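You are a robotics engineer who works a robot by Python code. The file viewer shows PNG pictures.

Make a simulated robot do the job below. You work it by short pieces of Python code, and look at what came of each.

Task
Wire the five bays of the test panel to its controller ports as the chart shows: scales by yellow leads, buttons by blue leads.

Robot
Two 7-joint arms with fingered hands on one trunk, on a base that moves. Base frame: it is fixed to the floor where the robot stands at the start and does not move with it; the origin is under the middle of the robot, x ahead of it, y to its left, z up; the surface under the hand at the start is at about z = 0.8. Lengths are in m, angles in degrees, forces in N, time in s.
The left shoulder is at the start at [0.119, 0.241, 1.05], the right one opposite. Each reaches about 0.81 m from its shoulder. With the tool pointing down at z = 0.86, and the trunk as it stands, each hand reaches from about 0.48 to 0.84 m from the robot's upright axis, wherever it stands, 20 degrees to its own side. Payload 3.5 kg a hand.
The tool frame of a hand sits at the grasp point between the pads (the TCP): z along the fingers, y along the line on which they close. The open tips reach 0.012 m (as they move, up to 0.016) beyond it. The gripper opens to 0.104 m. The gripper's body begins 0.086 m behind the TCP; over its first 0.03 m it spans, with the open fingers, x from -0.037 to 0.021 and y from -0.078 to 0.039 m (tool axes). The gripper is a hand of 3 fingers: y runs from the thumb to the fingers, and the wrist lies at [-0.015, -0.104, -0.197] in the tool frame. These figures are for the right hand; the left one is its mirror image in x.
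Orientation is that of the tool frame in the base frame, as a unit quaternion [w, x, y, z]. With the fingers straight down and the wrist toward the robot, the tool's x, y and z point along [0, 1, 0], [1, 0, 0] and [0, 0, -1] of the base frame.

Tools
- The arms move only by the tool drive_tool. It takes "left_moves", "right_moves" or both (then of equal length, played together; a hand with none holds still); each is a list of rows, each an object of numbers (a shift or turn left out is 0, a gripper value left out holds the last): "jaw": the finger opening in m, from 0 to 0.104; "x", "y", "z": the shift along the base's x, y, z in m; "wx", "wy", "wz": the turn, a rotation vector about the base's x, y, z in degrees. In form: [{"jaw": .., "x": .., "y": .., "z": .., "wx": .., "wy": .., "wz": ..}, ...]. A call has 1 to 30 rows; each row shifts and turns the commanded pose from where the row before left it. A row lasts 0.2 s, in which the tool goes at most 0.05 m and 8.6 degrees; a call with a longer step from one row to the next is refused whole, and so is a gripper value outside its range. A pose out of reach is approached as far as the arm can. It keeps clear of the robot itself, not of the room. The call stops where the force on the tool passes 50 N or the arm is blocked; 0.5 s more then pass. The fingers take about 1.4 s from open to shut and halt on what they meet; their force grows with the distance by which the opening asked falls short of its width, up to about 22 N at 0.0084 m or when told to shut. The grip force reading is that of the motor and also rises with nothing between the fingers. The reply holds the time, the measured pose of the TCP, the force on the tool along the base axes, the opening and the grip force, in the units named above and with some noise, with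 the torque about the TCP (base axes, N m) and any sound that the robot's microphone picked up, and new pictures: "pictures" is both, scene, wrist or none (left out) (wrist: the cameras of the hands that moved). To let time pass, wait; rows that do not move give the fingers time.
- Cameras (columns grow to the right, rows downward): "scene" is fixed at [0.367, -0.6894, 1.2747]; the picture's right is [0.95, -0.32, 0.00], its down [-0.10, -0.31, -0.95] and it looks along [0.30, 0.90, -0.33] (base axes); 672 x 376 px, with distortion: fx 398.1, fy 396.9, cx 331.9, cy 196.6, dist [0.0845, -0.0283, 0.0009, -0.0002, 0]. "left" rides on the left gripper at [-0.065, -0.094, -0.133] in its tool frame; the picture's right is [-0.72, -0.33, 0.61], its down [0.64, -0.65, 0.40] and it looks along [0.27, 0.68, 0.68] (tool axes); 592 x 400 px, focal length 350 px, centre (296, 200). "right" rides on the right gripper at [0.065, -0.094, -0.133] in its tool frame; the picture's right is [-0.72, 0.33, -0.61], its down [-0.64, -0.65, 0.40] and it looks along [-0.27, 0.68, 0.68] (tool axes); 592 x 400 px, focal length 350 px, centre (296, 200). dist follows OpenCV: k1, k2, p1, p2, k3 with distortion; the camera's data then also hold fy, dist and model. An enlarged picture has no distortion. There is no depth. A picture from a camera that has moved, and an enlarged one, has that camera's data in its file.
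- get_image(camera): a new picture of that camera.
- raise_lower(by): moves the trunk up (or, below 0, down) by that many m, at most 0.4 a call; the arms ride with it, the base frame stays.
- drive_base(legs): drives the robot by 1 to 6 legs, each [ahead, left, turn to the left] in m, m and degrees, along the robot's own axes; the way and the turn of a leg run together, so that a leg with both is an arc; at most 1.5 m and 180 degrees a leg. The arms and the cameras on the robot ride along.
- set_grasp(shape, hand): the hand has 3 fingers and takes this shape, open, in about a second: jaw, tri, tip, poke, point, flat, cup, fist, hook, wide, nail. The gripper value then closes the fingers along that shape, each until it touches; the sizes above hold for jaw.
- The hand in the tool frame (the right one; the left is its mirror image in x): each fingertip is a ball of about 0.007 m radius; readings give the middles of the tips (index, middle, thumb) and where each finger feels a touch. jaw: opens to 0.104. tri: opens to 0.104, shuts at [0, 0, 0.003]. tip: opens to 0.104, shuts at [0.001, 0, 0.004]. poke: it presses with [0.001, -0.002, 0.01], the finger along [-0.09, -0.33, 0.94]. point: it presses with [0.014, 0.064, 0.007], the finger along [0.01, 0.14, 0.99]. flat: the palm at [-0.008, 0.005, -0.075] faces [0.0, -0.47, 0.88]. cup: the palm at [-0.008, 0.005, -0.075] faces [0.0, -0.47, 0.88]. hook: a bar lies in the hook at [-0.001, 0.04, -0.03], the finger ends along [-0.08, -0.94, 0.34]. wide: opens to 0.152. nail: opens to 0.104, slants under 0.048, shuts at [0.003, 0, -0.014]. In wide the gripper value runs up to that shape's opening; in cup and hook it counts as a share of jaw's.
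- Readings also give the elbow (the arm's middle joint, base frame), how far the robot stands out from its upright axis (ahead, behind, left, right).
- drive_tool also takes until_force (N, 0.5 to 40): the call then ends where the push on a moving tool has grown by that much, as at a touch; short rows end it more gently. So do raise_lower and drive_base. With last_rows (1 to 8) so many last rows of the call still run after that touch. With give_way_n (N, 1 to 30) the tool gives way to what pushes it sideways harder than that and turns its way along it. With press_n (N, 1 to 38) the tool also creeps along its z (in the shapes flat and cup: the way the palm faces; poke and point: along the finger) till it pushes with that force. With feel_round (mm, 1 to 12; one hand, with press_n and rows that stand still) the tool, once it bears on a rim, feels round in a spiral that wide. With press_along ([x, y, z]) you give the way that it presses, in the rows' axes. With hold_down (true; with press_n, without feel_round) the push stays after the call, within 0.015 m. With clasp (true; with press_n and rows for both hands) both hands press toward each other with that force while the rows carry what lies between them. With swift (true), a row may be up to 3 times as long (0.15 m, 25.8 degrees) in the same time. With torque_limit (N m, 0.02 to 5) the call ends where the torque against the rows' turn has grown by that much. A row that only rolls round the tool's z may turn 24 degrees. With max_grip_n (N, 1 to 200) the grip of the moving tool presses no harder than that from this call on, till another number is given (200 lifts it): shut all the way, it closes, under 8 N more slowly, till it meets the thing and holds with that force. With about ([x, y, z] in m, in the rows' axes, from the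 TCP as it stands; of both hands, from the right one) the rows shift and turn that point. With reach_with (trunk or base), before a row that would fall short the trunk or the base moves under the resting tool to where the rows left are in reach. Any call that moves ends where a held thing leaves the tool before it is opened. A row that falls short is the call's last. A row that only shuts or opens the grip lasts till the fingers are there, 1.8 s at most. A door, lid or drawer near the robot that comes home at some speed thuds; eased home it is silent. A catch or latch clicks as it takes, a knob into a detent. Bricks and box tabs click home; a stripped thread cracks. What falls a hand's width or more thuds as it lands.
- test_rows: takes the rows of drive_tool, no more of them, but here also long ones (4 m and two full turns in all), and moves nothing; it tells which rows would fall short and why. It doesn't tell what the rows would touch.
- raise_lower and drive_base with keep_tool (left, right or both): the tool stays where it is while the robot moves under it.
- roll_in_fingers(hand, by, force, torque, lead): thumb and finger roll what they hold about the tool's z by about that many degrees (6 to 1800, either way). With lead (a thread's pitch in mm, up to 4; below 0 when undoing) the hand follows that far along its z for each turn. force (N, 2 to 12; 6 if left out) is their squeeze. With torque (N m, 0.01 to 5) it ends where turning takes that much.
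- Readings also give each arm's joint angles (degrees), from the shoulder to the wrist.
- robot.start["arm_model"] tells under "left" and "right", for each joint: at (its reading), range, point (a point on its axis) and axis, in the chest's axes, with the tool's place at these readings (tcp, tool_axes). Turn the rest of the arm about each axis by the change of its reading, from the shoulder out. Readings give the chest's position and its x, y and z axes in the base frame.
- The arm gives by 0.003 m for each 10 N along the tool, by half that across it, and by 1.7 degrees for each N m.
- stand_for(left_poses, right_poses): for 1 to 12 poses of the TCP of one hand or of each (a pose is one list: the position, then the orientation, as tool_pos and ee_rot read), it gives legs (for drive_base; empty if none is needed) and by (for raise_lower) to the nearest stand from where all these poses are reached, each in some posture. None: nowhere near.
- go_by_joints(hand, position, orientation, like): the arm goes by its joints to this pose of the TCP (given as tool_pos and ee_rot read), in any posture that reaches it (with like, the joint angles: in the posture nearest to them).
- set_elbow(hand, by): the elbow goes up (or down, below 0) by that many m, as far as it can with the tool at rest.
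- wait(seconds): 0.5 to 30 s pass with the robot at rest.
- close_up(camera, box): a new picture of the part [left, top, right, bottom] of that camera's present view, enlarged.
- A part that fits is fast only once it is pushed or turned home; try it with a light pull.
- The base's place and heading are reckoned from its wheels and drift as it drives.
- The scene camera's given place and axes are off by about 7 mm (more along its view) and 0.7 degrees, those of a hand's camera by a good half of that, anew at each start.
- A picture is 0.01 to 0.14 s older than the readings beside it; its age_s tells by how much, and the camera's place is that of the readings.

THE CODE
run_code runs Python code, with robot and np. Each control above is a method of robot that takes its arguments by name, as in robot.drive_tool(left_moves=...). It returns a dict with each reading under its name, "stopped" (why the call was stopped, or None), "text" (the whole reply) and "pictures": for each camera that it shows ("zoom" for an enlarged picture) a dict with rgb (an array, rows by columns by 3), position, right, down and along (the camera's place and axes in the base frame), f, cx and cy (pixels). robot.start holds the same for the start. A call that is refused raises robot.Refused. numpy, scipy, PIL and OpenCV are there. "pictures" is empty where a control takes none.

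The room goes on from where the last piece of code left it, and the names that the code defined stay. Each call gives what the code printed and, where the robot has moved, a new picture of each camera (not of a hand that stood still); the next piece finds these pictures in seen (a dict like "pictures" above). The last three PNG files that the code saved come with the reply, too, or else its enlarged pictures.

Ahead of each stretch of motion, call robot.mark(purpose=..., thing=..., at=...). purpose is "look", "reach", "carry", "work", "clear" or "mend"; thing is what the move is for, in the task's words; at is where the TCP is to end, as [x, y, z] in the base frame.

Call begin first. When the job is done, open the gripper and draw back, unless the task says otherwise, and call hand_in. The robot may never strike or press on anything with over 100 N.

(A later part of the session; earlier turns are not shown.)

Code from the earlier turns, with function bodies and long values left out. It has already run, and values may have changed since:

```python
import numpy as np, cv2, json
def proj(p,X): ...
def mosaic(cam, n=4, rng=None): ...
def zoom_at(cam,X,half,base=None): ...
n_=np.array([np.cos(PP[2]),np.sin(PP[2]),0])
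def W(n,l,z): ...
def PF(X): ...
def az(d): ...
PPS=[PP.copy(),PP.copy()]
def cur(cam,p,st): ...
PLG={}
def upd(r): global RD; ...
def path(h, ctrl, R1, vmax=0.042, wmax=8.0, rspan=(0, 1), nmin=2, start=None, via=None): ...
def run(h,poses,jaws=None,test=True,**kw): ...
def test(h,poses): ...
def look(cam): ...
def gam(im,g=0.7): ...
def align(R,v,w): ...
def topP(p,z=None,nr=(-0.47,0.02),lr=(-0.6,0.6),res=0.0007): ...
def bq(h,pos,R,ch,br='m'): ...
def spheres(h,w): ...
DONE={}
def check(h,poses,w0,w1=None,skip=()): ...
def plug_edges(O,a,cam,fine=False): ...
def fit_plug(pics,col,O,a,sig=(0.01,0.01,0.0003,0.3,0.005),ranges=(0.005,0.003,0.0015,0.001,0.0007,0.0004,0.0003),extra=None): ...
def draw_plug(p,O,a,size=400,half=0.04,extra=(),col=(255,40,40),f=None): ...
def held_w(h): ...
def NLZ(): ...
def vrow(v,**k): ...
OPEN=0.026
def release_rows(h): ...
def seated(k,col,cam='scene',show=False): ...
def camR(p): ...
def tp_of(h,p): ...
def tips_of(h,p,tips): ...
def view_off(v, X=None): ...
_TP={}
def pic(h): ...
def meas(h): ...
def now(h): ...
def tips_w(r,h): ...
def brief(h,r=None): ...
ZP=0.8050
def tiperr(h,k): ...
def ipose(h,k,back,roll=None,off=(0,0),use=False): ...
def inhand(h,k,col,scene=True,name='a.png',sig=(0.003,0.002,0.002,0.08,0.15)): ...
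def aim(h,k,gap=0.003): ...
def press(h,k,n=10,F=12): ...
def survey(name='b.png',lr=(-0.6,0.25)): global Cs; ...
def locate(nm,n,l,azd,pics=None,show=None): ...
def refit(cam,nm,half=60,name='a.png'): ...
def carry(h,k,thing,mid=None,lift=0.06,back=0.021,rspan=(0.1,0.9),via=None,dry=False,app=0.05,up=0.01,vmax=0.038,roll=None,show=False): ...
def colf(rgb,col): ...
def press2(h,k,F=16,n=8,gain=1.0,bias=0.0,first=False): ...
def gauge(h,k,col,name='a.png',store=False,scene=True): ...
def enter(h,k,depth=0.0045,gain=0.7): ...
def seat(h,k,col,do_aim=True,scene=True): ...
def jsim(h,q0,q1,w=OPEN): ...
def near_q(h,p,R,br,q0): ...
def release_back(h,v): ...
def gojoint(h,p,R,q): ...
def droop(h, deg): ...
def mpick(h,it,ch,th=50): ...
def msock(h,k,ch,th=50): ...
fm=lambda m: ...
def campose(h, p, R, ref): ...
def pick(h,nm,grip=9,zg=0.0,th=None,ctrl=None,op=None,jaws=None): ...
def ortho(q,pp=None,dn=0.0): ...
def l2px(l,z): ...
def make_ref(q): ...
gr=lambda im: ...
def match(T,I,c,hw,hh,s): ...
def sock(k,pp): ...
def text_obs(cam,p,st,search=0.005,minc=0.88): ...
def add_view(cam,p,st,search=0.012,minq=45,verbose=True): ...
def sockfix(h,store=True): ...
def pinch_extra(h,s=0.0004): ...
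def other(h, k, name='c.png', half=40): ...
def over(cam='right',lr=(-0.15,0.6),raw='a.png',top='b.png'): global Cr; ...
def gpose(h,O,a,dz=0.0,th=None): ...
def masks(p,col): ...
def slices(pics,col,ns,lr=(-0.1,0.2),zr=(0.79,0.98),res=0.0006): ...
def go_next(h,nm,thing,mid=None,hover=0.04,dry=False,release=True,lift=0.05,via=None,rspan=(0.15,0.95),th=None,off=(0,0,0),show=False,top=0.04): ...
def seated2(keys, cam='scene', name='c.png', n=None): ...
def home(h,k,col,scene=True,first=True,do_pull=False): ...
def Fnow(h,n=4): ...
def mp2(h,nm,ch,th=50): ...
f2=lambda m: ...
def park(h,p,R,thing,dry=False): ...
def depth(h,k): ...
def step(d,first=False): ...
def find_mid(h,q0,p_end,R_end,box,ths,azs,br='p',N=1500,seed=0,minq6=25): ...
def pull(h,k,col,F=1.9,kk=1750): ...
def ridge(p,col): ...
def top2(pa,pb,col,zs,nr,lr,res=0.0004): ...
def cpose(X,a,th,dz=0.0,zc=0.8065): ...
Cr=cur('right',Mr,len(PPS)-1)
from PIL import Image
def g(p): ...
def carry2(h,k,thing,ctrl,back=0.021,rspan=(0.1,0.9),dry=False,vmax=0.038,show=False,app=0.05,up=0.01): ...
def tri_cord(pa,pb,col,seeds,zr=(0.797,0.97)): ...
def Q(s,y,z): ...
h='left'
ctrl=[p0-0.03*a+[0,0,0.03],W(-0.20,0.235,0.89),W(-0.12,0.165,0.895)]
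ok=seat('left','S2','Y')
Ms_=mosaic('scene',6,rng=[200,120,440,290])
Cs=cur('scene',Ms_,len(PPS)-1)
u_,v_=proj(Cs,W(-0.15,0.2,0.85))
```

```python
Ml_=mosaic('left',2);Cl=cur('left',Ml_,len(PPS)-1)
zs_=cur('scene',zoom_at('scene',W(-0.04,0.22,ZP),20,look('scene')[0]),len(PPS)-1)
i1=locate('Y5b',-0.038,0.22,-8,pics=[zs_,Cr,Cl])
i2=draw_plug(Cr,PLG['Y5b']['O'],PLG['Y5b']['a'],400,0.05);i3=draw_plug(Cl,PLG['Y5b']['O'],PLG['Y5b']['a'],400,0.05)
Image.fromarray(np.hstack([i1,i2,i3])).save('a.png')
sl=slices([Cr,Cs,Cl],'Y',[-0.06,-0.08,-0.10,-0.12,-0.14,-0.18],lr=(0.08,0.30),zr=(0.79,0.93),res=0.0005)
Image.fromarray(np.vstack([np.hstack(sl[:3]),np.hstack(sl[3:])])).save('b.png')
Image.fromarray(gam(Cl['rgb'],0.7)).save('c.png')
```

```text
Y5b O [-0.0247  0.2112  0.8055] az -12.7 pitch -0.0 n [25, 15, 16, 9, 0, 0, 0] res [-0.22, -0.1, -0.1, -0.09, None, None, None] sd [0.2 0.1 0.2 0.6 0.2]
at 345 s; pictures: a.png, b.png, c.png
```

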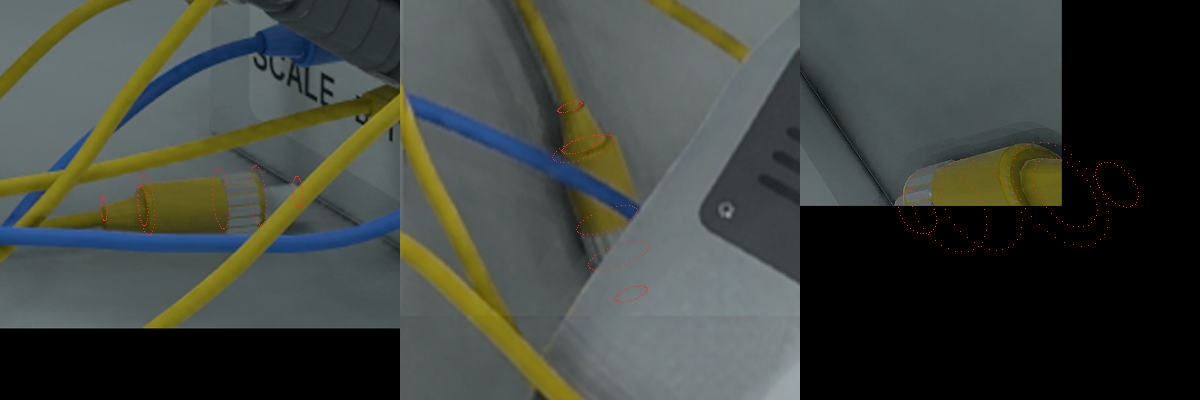

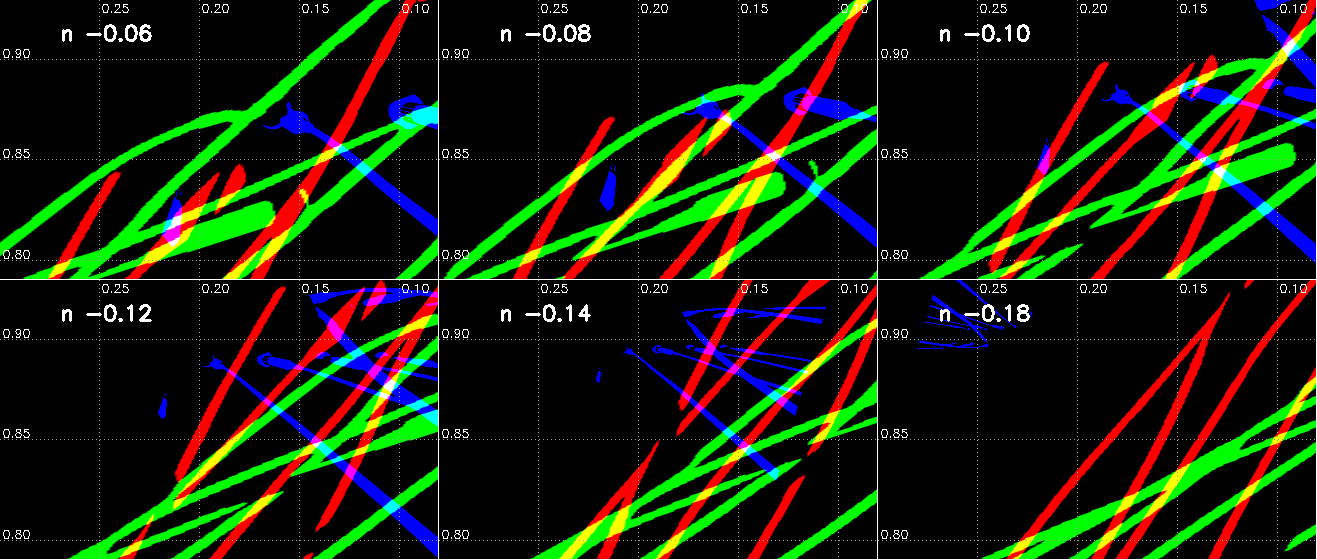

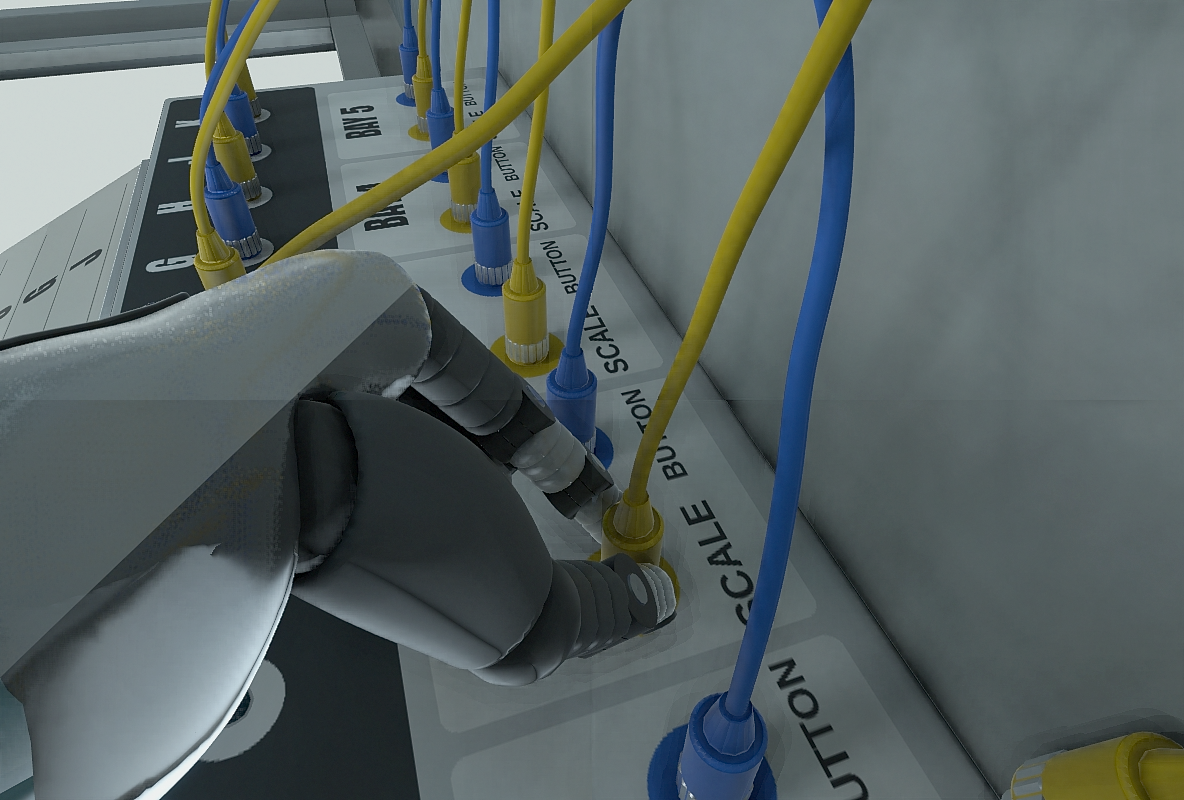

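```python
h='left';f=PLG['Y5b'];Cc=f['O']-0.018*f['a'];ah=az(-16)
p1,R1=gpose(h,Cc+0.018*ah,ah);print(PF(p1).round(4))
hov=W(-0.074,0.287,0.826)
p0,_=now(h)
def leg_to_hover():
    p0,_=now(h)
    return path(h,[p0-0.04*n_+[0,0,0.045],W(-0.09,0.17,0.93),W(-0.085,0.30,0.93),W(-0.078,0.30,0.87),hov],R1,rspan=(0.15,0.9))
ps=leg_to_hover()
for x in ps: print(PF(x[0]).round(3),check(h,[x],OPEN))
print(test(h,ps).split('\n')[0])
ctrl=[W(-0.074,0.245,0.821),W(-0.074,0.221,0.823),W(-0.068,0.222,0.811),W(-0.058,0.2205,0.809)]
ps2=path(h,ctrl+[p1],R1,vmax=0.018,start=ps[-1])
for x in ps2:
    A=spheres(h,OPEN);X=PF(A[:,:3]@x[1].T+x[0])
    print(PF(x[0]).round(3),check(h,[x],OPEN),'index',X[0].round(3),'mid',X[5].round(3))
print(test(h,ps+ps2).split('\n')[0])
```

```text
[-0.0447  0.2174  0.8086]
[-0.03   0.132  0.876] min clear panel/table/body-table/plugs [20. 68. 99.  7.]
[-0.052  0.147  0.898] min clear panel/table/body-table/plugs [ 42.  90. 121.  21.]
[-0.067  0.175  0.911] min clear panel/table/body-table/plugs [ 56. 102. 133.  38.]
[-0.076  0.208  0.914] min clear panel/table/body-table/plugs [ 64. 106. 135.  43.]
[-0.08   0.24   0.909] min clear panel/table/body-table/plugs [ 67. 101. 130.  43.]
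[-0.081  0.27   0.895] min clear panel/table/body-table/plugs [ 67.  87. 115.  34.]
[-0.078  0.289  0.869] min clear panel/table/body-table/plugs [68. 60. 88. 32.]
[-0.075  0.29   0.839] min clear panel/table/body-table/plugs [65. 30. 58. 36.]
[-0.074  0.287  0.826] min clear panel/table/body-table/plugs [63. 18. 46. 34.]
every row is in reach
[-0.074  0.28   0.825] min clear panel/table/body-table/plugs [61. 17. 45. 31.] index [-0.078  0.261  0.823] mid [-0.095  0.257  0.855]
[-0.074  0.265  0.824] min clear panel/table/body-table/plugs [59. 16. 43. 26.] index [-0.078  0.246  0.821] mid [-0.095  0.242  0.854]
[-0.073  0.249  0.822] min clear panel/table/body-table/plugs [58. 14. 42. 22.] index [-0.077  0.23   0.819] mid [-0.095  0.226  0.852]
[-0.071  0.233  0.819] min clear panel/table/body-table/plugs [56. 11. 39. 18.] index [-0.075  0.214  0.816] mid [-0.092  0.21   0.849]
[-0.063  0.222  0.812] min clear panel/table/body-table/plugs [47.  4. 32. 16.] index [-0.066  0.203  0.81 ] mid [-0.084  0.199  0.842]
[-0.05   0.219  0.809] min clear panel/table/body-table/plugs [35.  1. 29. 12.] index [-0.054  0.2    0.806] mid [-0.071  0.196  0.839]
[-0.045  0.217  0.809] min clear panel/table/body-table/plugs [29.  0. 28.  8.] index [-0.048  0.199  0.806] mid [-0.066  0.194  0.839]
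every row is in reach
at 345 s; pictures: scene
```

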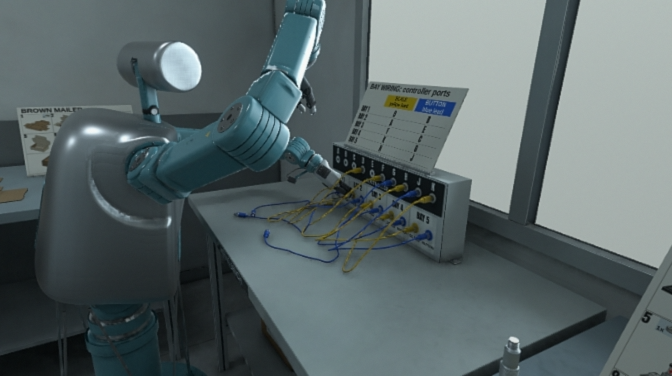

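```python
robot.mark(purpose='clear',thing='plug just seated',at=ps[2][0].tolist())
r=upd(robot.drive_tool(left_moves=[dict(jaw=OPEN)]));print(r['left_grip_width'],r['stopped'])
robot.mark(purpose='reach',thing='free plug of the yellow lead of bay 2 scale',at=p1.tolist())
r=run(h,leg_to_hover())
refit('left','Y5b',half=70)
Ms_=mosaic('scene',6,rng=[200,120,440,290]);Cs=cur('scene',Ms_,len(PPS)-1)
u_,v_=proj(Cs,W(-0.1,0.22,0.85));Image.fromarray(gam(Cs['rgb'][int(v_-280):int(v_+260),int(u_-420):int(u_+420)],0.8)).save('b.png')
Image.fromarray(gam(mosaic('left',2)['rgb'],0.7)).save('c.png')
```

```text
0.0288 None
t 349.0 stopped None | PF [-0.0746  0.2843  0.8274] F [ 0.2 -0.2 -1.4] w 0.0284 g 0.1 q [90, 48, -83, 101, 93, -28, -80] rd-pic [-0.1  0.2  0.6] err [-0.6 -2.7  1.4] 0.5
Y5b O [-0.0234  0.2083  0.8052] az -11.2 pitch 0.2 n [12, 10, 7, 12, 0, 0, 0] res [0.04, 0.04, -0.02, -0.02, None, None, None] sd [2.5 2.1 0.8 2.1 0.8] moved [ 1.3 -2.9  0.2]
at 349 s; pictures: scene, left, a.png, b.png, c.png
```

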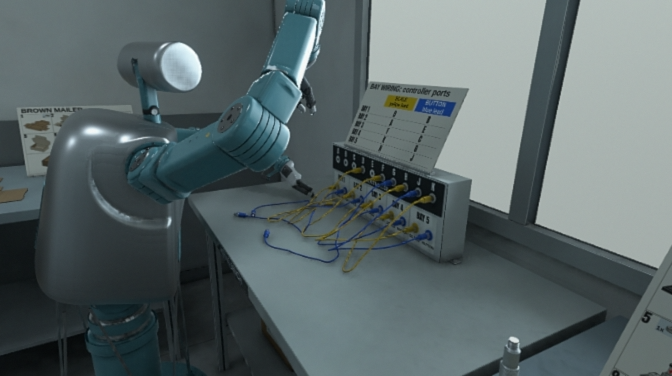

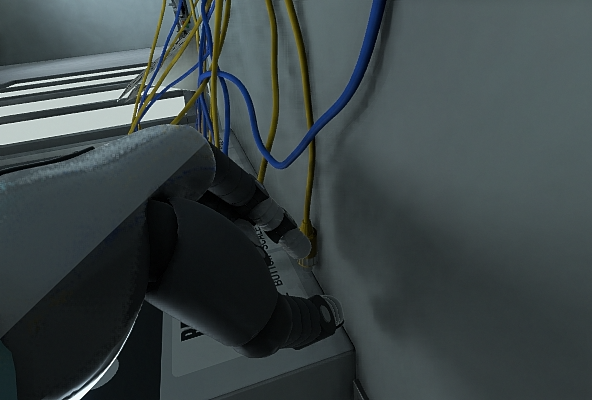

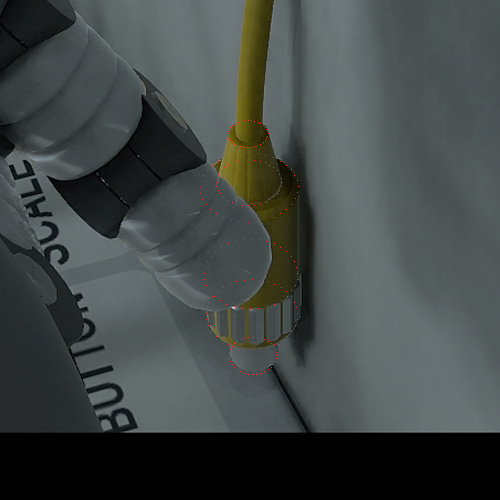

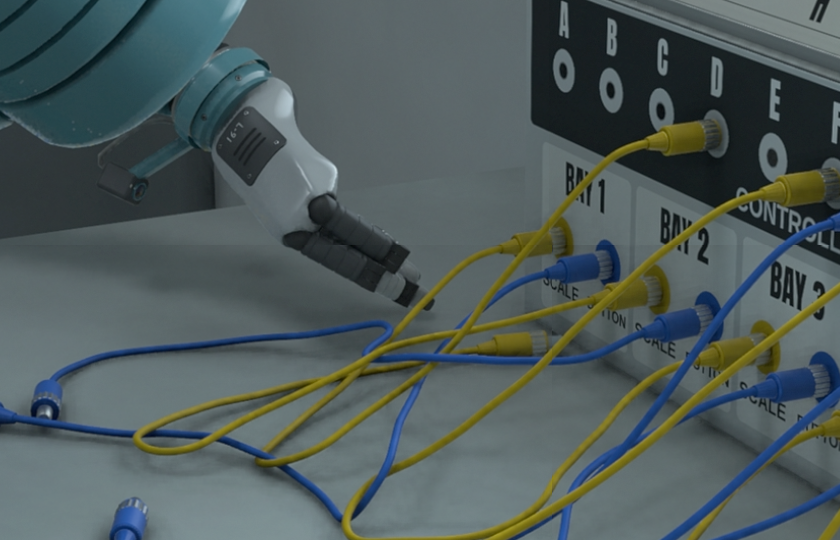

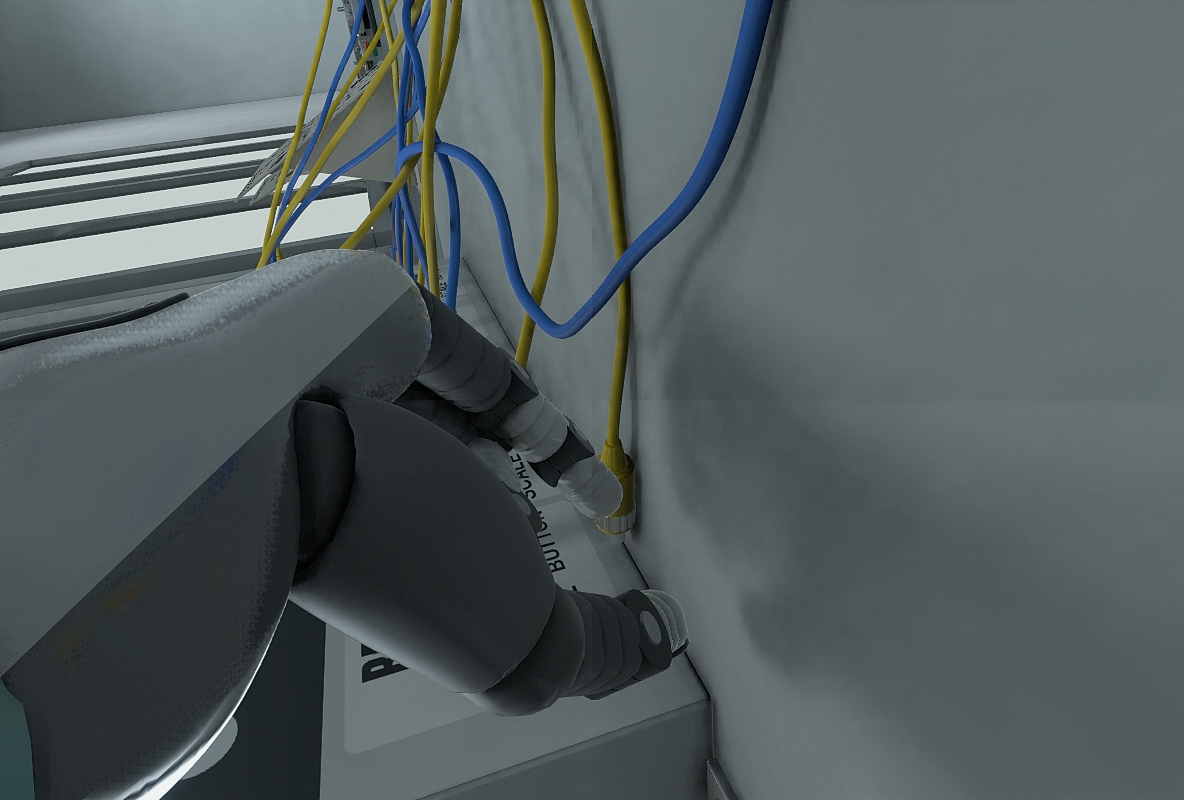

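```python
f=dict(PLG['Y5b']);f['O']=W(-0.0242,0.2103,ZP);f['a']=az(-12);PLG['Y5b']=f;Cc=f['O']-0.018*f['a'];ah=az(-15)
p1,R1=gpose(h,Cc+0.018*ah,ah);print(PF(p1).round(4))
ctrl=[W(-0.074,0.245,0.821),W(-0.074,0.219,0.824),W(-0.068,0.220,0.812),W(-0.058,0.219,0.810)]
ps2=path(h,ctrl+[p1-0.004*ah+[0,0,0.001]],R1,vmax=0.016)
print(PF(np.array([x[0] for x in ps2])).round(3))
r=run(h,ps2)
refit('left','Y5b',half=70)
Ms_=mosaic('scene',6,rng=[200,120,440,290]);Cs=cur('scene',Ms_,len(PPS)-1)
u_,v_=proj(Cs,W(-0.06,0.21,0.85));Image.fromarray(gam(Cs['rgb'][int(v_-200):int(v_+180),int(u_-300):int(u_+300)],0.8)).resize((1200,760),Image.LANCZOS).save('b.png')
Image.fromarray(gam(zoom_at('right',W(-0.06,0.21,0.85),80,pic('right'))['rgb'],0.8)).save('c.png')
```

```text
[-0.0443  0.2162  0.8086]
[[-0.075  0.277  0.826]
 [-0.074  0.263  0.825]
 [-0.074  0.248  0.823]
 [-0.072  0.233  0.82 ]
 [-0.065  0.221  0.814]
 [-0.053  0.218  0.81 ]
 [-0.048  0.217  0.81 ]]
t 350.6 stopped None | PF [-0.0471  0.2205  0.8096] F [ 0.2 -0.1  1. ] w 0.0283 g 0.1 q [90, 35, -86, 91, 84, -27, -71] rd-pic [-1.7 -1.   0.5] err [1.1 3.3 0. ] 0.7
Y5b O [-0.0215  0.2096  0.8053] az -10.9 pitch 0.2 n [24, 10, 6, 16, 8, 11, 10] res [0.02, 0.09, 0.03, 0.01, -0.1, -0.03, 0.01] sd [0.5 0.4 0.1 0.4 0.2] moved [ 2.7 -0.7  0.3]
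at 351 s; pictures: scene, left, a.png, b.png, c.png
```

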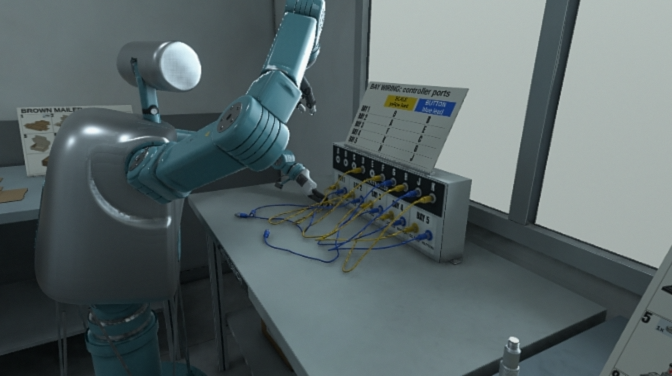

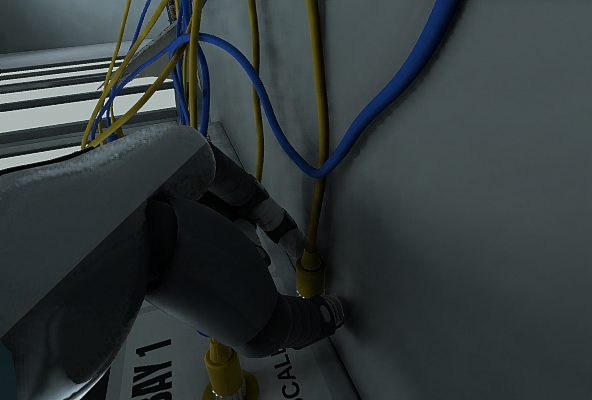

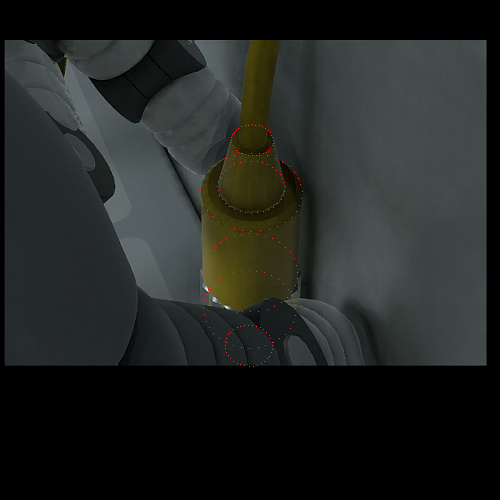

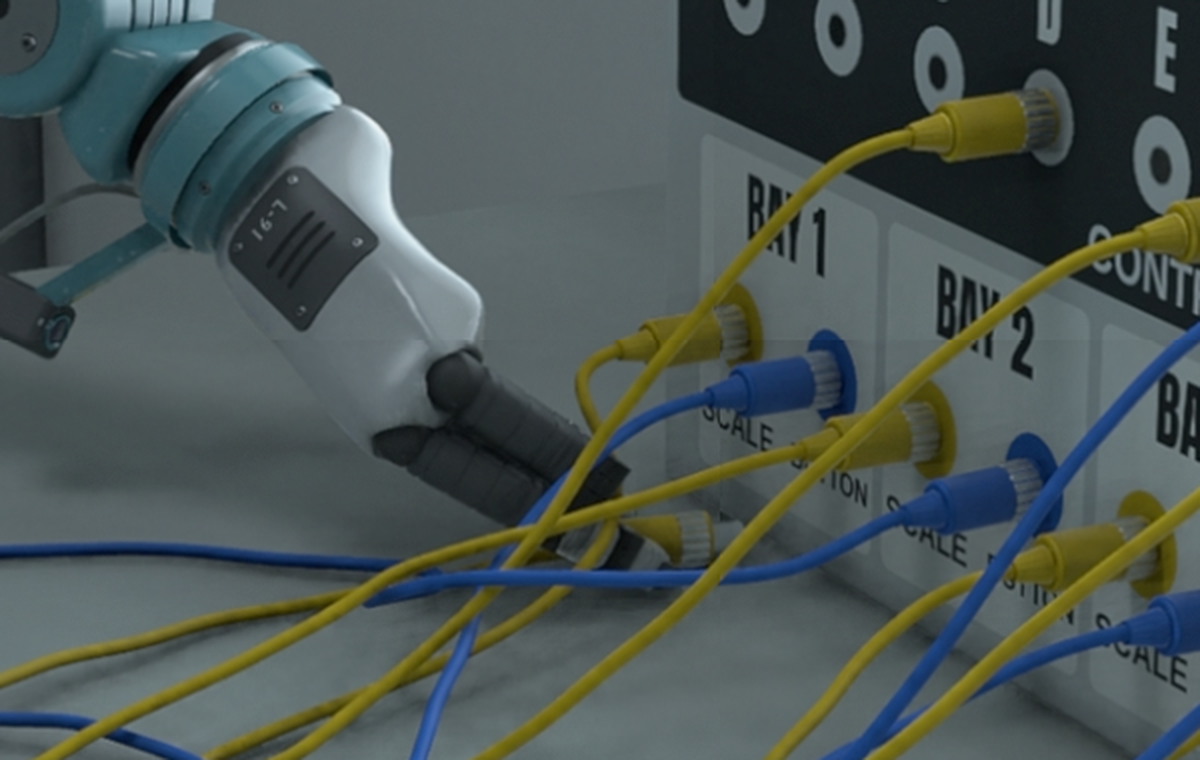

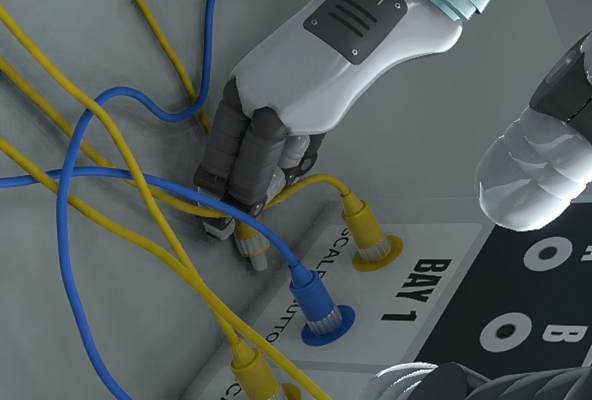

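```python
f=dict(PLG['Y5b']);Cc=f['O']-0.018*f['a'];f['a']=az(-13);f['O']=Cc+0.018*f['a'];f['O'][2]=ZP;PLG['Y5b']=f
pick('left','Y5b',op=0.028,ctrl=[],zg=0.0003)
Image.fromarray(gam(zoom_at('right',W(-0.06,0.21,0.84),50,pic('right'))['rgb'],0.8)).save('c.png')
```

```text
t 351.6 stopped None | PF [-0.0438  0.2139  0.8079] F [-1.1 -0.2  2.7] w 0.0241 g 4.0 q [91, 34, -88, 90, 78, -24, -63] rd-pic [ 2.1 -2.4  1.5] err [-2.1 -1.2 -1. ] 0.4
   > left_touch: [[-0.0038, 0.0174, 0.0122], -, [-0.0042, -0.0181, 0.012]]
short of aim [2.1 1.2 1. ]
t 352.9 stopped None | PF [-0.0443  0.214   0.8082] F [-1.  -0.6  3.4] w 0.0131 g 9.2 q [91, 34, -88, 90, 77, -24, -63] rd-pic [-0.4 -0.4  3.1] 
   > left_touch: [[-0.0017, 0.0103, 0.0065], -, [0.0002, -0.0067, 0.003]]
[[-0.0014, 0.0123, 0.0044], [0.0076, -0.0019, -0.0585], [-0.0001, -0.0128, 0.0018]]
O [-0.0246  0.2084  0.8041] az -9.8 pitch 0.5 n [22, 10, 0, 16, 8, 11, 10] res [0.11, 0.13, None, 0.03, -0.16, 0.08, 0.01] sd [0.5 0.3 0.1 0.5 0.3] 
 pinch s -18.5 over 1.7 side -2.3
at 353 s; pictures: scene, left, a.png, c.png
```

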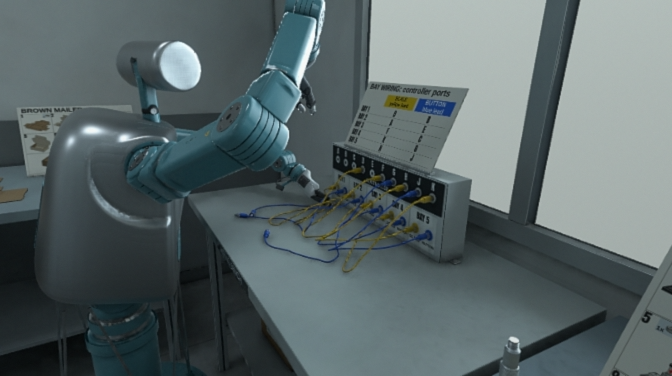

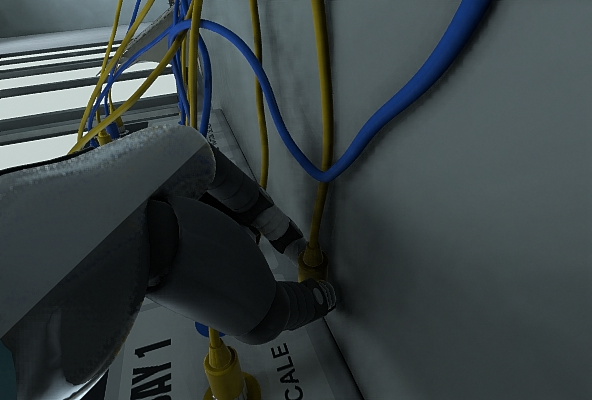

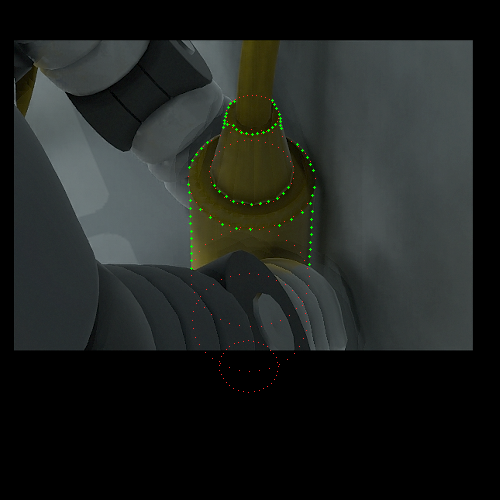

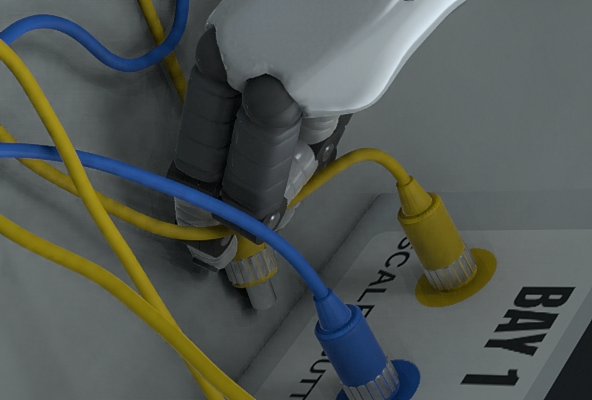

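```python
h='left';droop(h,7)
ctrl=[W(-0.058,0.245,0.815),W(-0.075,0.32,0.805),W(-0.07,0.335,0.85),W(-0.075,0.29,0.96)]
carry2(h,'A','yellow lead to port A',ctrl,dry=True,show=True,vmax=0.03,app=0.03,up=0.006,rspan=(0.3,0.9))
```

```text
11 min clear panel/table/body-table/plugs [30.  5. 31. 11.] every row is in reach
[-0.049  0.225  0.81 ] min clear panel/table/body-table/plugs [35.  2. 28.  8.]
[-0.056  0.25   0.813] min clear panel/table/body-table/plugs [43.  5. 31. 11.]
[-0.063  0.275  0.821] min clear panel/table/body-table/plugs [50. 13. 39. 18.]
[-0.068  0.294  0.839] min clear panel/table/body-table/plugs [60. 31. 59. 33.]
[-0.07   0.3    0.865] min clear panel/table/body-table/plugs [63. 57. 88. 40.]
[-0.071  0.297  0.891] min clear panel/table/body-table/plugs [ 63.  82. 117.  45.]
[-0.07   0.287  0.915] min clear panel/table/body-table/plugs [ 61. 107. 145.  54.]
[-0.068  0.273  0.937] min clear panel/table/body-table/plugs [ 57. 129. 170.  66.]
[-0.063  0.255  0.956] min clear panel/table/body-table/plugs [ 52. 147. 192.  80.]
[-0.05   0.239  0.964] min clear panel/table/body-table/plugs [ 39. 155. 202.  87.]
[-0.041  0.236  0.963] min clear panel/table/body-table/plugs [ 30. 154. 201.  86.]
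at 353 s; pictures: scene
```

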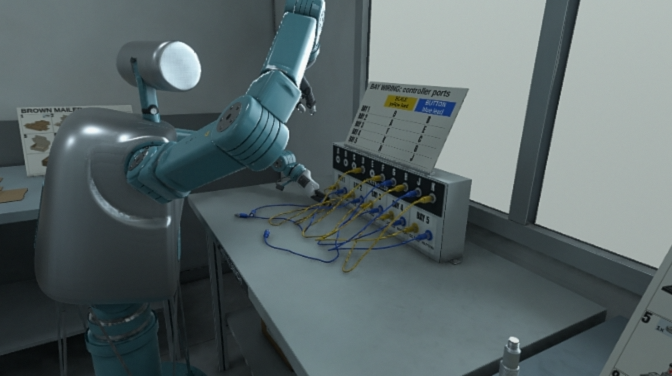

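```python
ctrl=[W(-0.058,0.24,0.824),W(-0.078,0.32,0.80),W(-0.07,0.335,0.85),W(-0.075,0.29,0.96)]
r=carry2(h,'A','yellow lead to port A',ctrl,vmax=0.03,app=0.03,up=0.006,rspan=(0.3,0.9))
_TP.clear(); print(gauge(h,'A','Y',store=True))
```

```text
11 min clear panel/table/body-table/plugs [30.  8. 34. 10.] every row is in reach
t 355.5 stopped None | PF [-0.0403  0.2365  0.9625] F [0.7 0.9 0.1] w 0.0137 g 4.7 q [110, 34, -83, 92, 85, -46, -46] rd-pic [-0.1 -2.1  0.5] err [ 0.8  0.3 -0.1] 0.3
   > left_touch: [[-0.0007, 0.0076, 0.0034], -, [0.0, -0.0072, 0.0026]]
[[-0.0014, 0.0128, 0.0043], [0.0081, -0.0031, -0.0558], [-0.0007, -0.0124, 0.0025]]
marks 35 true-reported [ 0.1 -1.2 -0.1]
n [22, 10, 0, 15, 8, 11, 10] res [0.03, 0.04, None, -0.0, -0.14, 0.03, 0.01] 
  tip-socket (array([-10. ,  -1.3,  -1.3]), array([-0.9, -1.3])) pinch s -18.0 over 1.7 side -2.0
(array([-10. ,  -1.3,  -1.3]), array([-0.9, -1.3]))
at 356 s; pictures: scene, left, a.png
```

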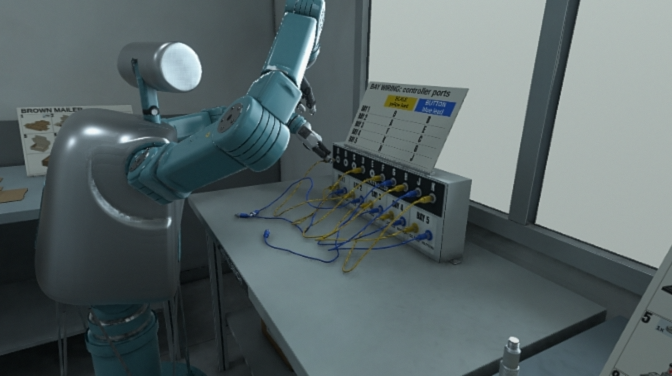

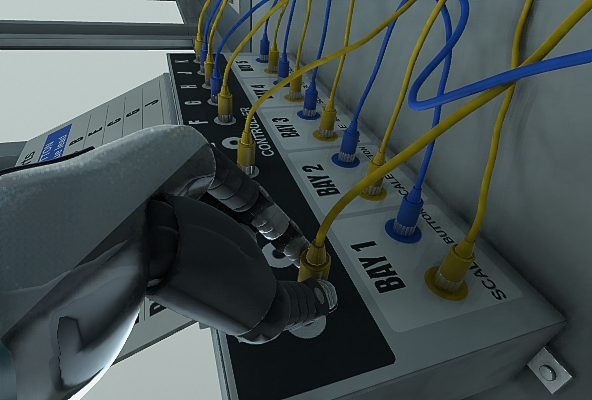

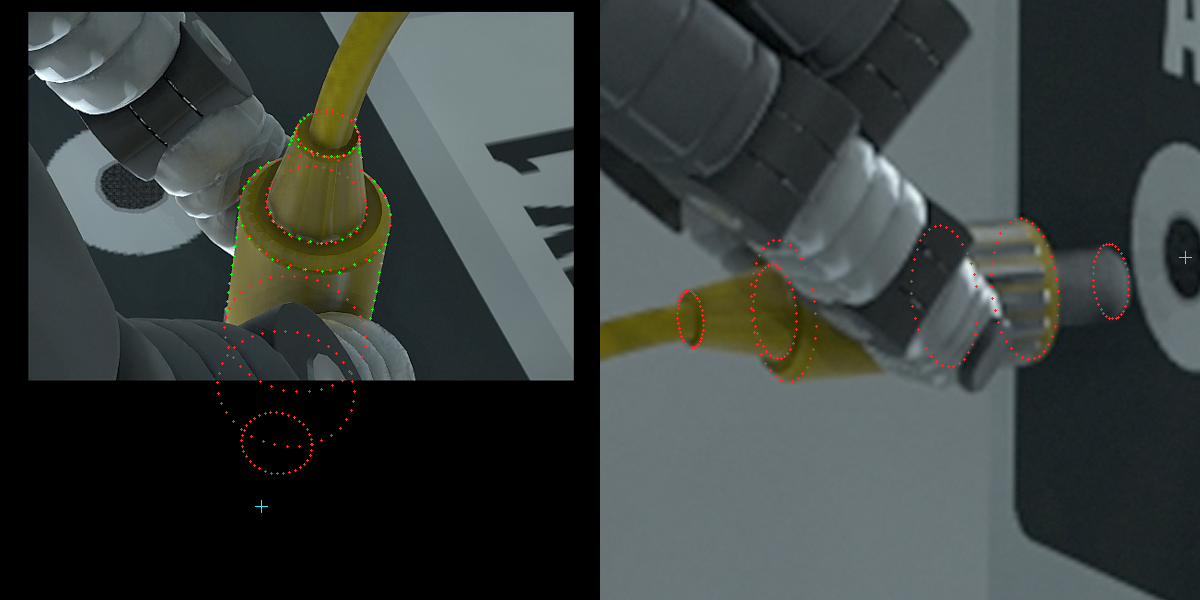

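```python
ok=seat('left','A','Y'); print(ok)
```

```text
t 356.7 stopped None | PF [-0.0325  0.2378  0.9632] F [ 0.2  0.2 -0.3] w 0.0137 g 4.3 q [110, 34, -83, 92, 83, -45, -45] rd-pic [-1.2  0.1  0.2] err [0.7 0.3 0.1] 0.3
   > left_touch: [[-0.0009, 0.0068, 0.0032], -, [-0.0005, -0.0067, 0.0026]]
marks 35 true-reported [-0.1 -0.1 -0.3]
n [22, 10, 0, 15, 9, 11, 10] res [0.01, 0.01, None, 0.02, -0.12, 0.04, 0.02] 
  tip-socket (array([-2.6,  1.5, -0.3]), array([ 0.1, -0.2])) pinch s -17.9 over 1.8 side -2.0
t 358.6 stopped None | PF [-0.0253  0.2362  0.9645] F [-3.1 -0.8 -0.4] w 0.013 g 9.2 q [110, 33, -83, 89, 84, -45, -47] rd-pic [-1.3 -0.7  0.2] 
   > left_touch: [[-0.0013, 0.0082, 0.003], -, [-0.0011, -0.0072, 0.0022]]
(array([ 4.6, -0.2,  1. ]), array([ 0.1, -0.3]))
marks 36 true-reported [-0.2 -0.6 -0.4]
n [20, 10, 0, 15, 9, 11, 10] res [0.02, 0.05, None, 0.01, -0.14, 0.03, 0.03] 
  tip-socket (array([2.7, 0.6, 0.3]), array([ 2.6, -1.4])) pinch s -16.7 over 2.2 side -2.0
t 360.6 stopped None | PF [-0.017   0.2371  0.962 ] F [-11.4  -0.7   0.4] w 0.011 g 20.0 q [110, 32, -82, 86, 86, -45, -50] rd-pic [-1.1 -1.3  2. ] 
   > left_touch: [[-0.0016, 0.0075, 0.0027], -, [-0.002, -0.0061, 0.0025]]
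   > heard: snap
[[-0.0005, 0.0119, 0.0038], [0.0081, -0.0019, -0.0583], [-0.0017, -0.0098, 0.001]]
marks 35 true-reported [ 0.  -1.1  1.2]
n [21, 10, 0, 16, 11, 10, 10] res [0.01, 0.02, None, 0.0, -0.02, 0.02, 0.01] 
  tip-socket (array([10.7,  0.3, -0.1]), array([2.5, 0.2])) pinch s -16.3 over 2.8 side -1.8
True
at 361 s; pictures: scene, left, b.png, c.png, a.png
```

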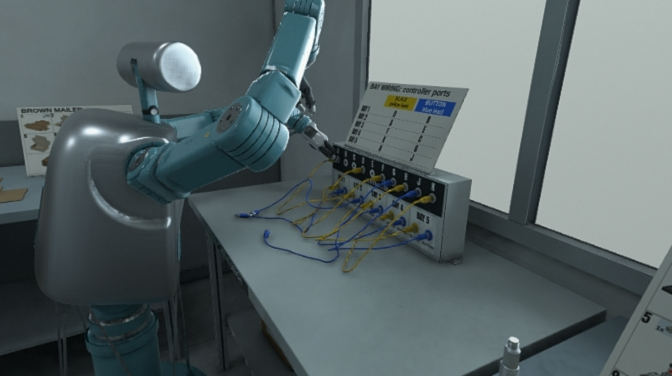

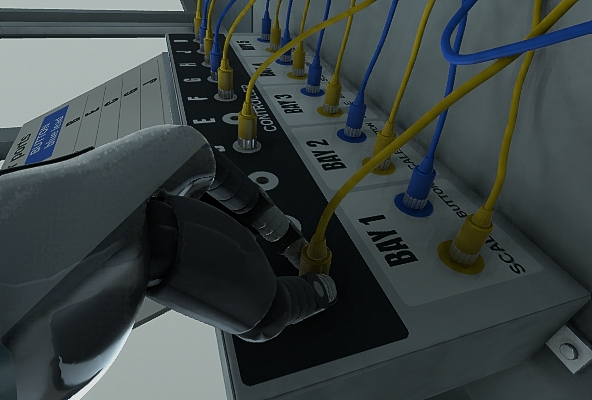

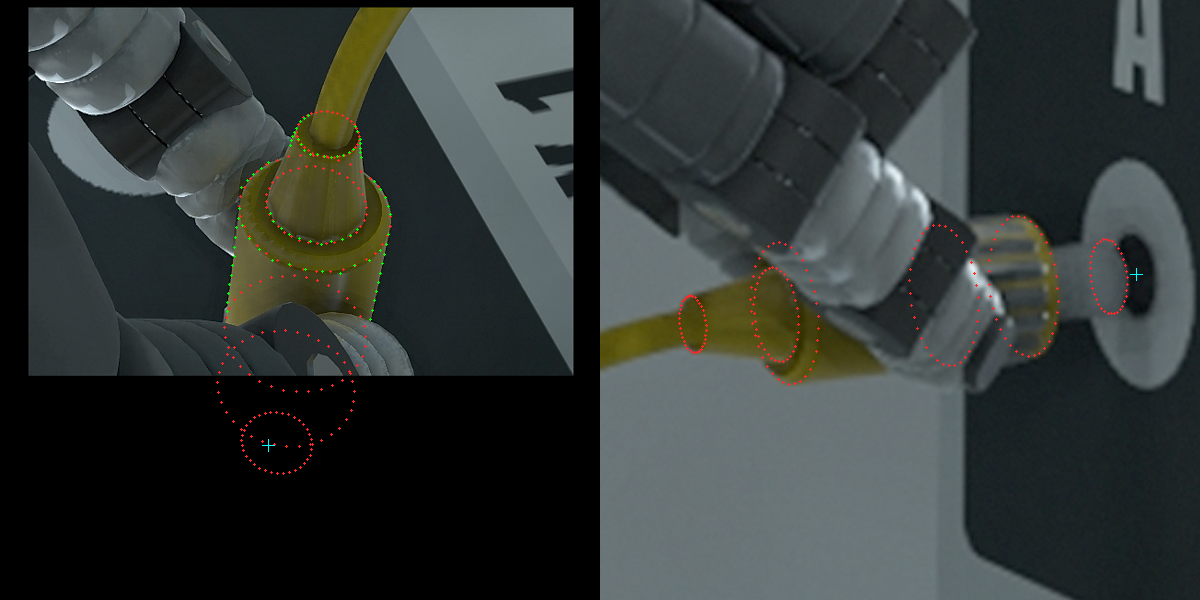

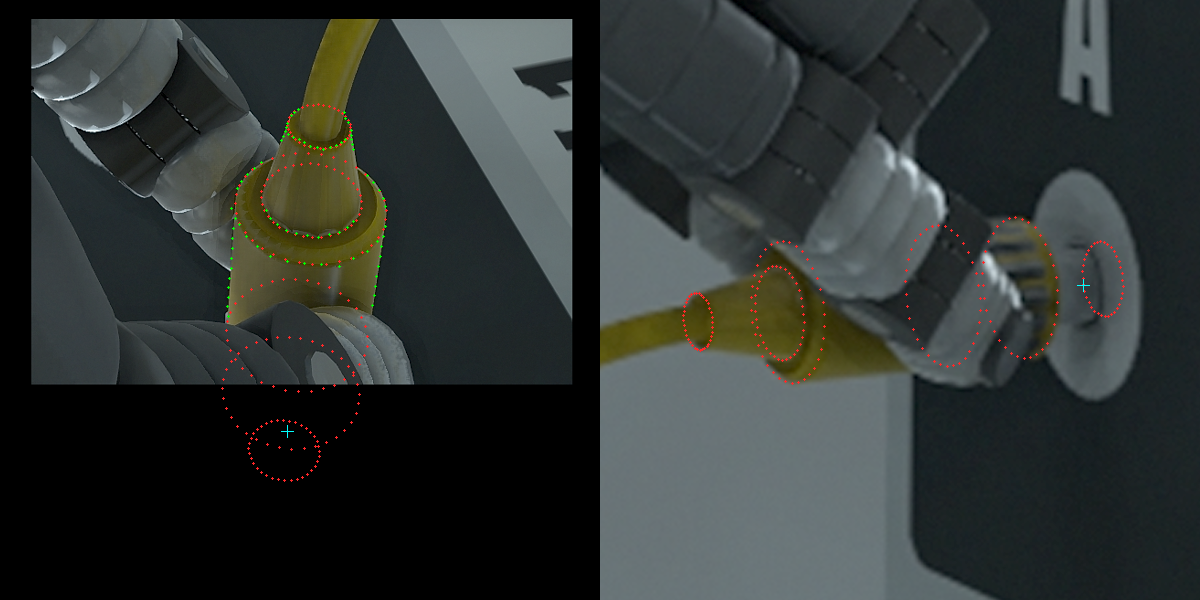

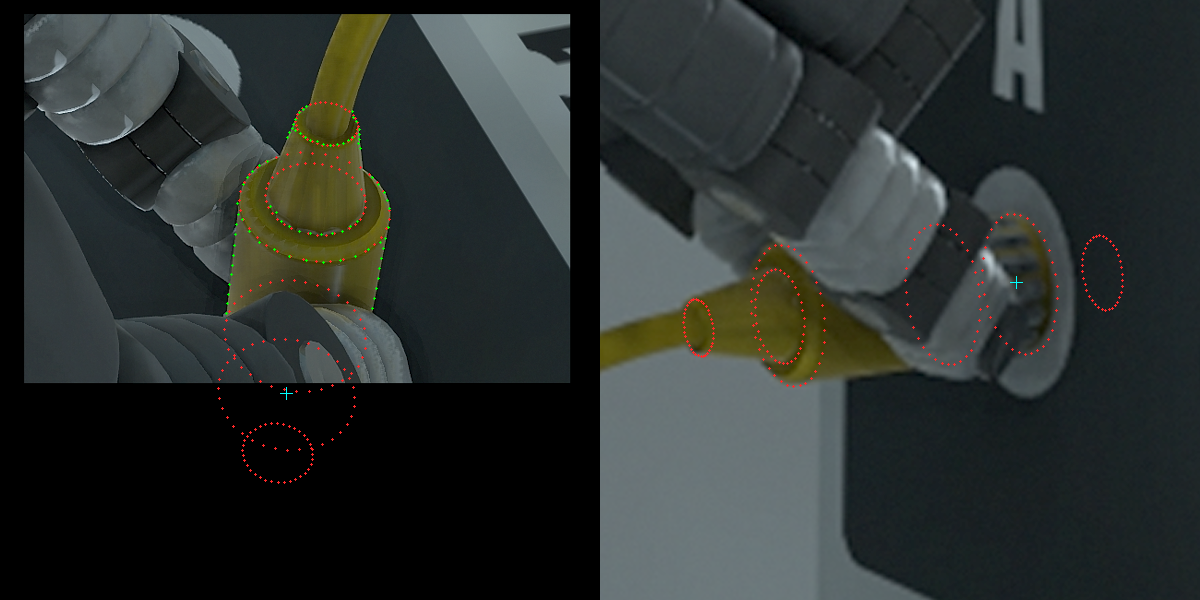

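```python
DONE['A']='Y5b'; print(pull('left','A','Y'))
over('right',raw='c.png',top='b.png')
Ms_=mosaic('scene',6,rng=[200,120,440,290]);Cs=cur('scene',Ms_,len(PPS)-1)
u_,v_=proj(Cs,W(-0.15,0.2,0.85));Image.fromarray(gam(Cs['rgb'][int(v_-330):int(v_+330),int(u_-520):int(u_+620)],0.8)).save('a.png')
```

```text
pull: back 7.6 mm, mean force [ 2.3 -0.6 -0.2] []
marks 31 true-reported [ 0.4 -0.4  0.5]
n [21, 10, 0, 16, 10, 11, 11] res [0.01, 0.01, None, 0.0, -0.14, 0.03, 0.01] 
  tip-socket (array([10.5,  0.1,  0.1]), array([-2.2,  1.5])) pinch s -17.8 over 2.2 side -1.6
(array([10.5,  0.1,  0.1]), array([-2.2,  1.5]))
at 362 s; pictures: scene, c.png, b.png, a.png
```

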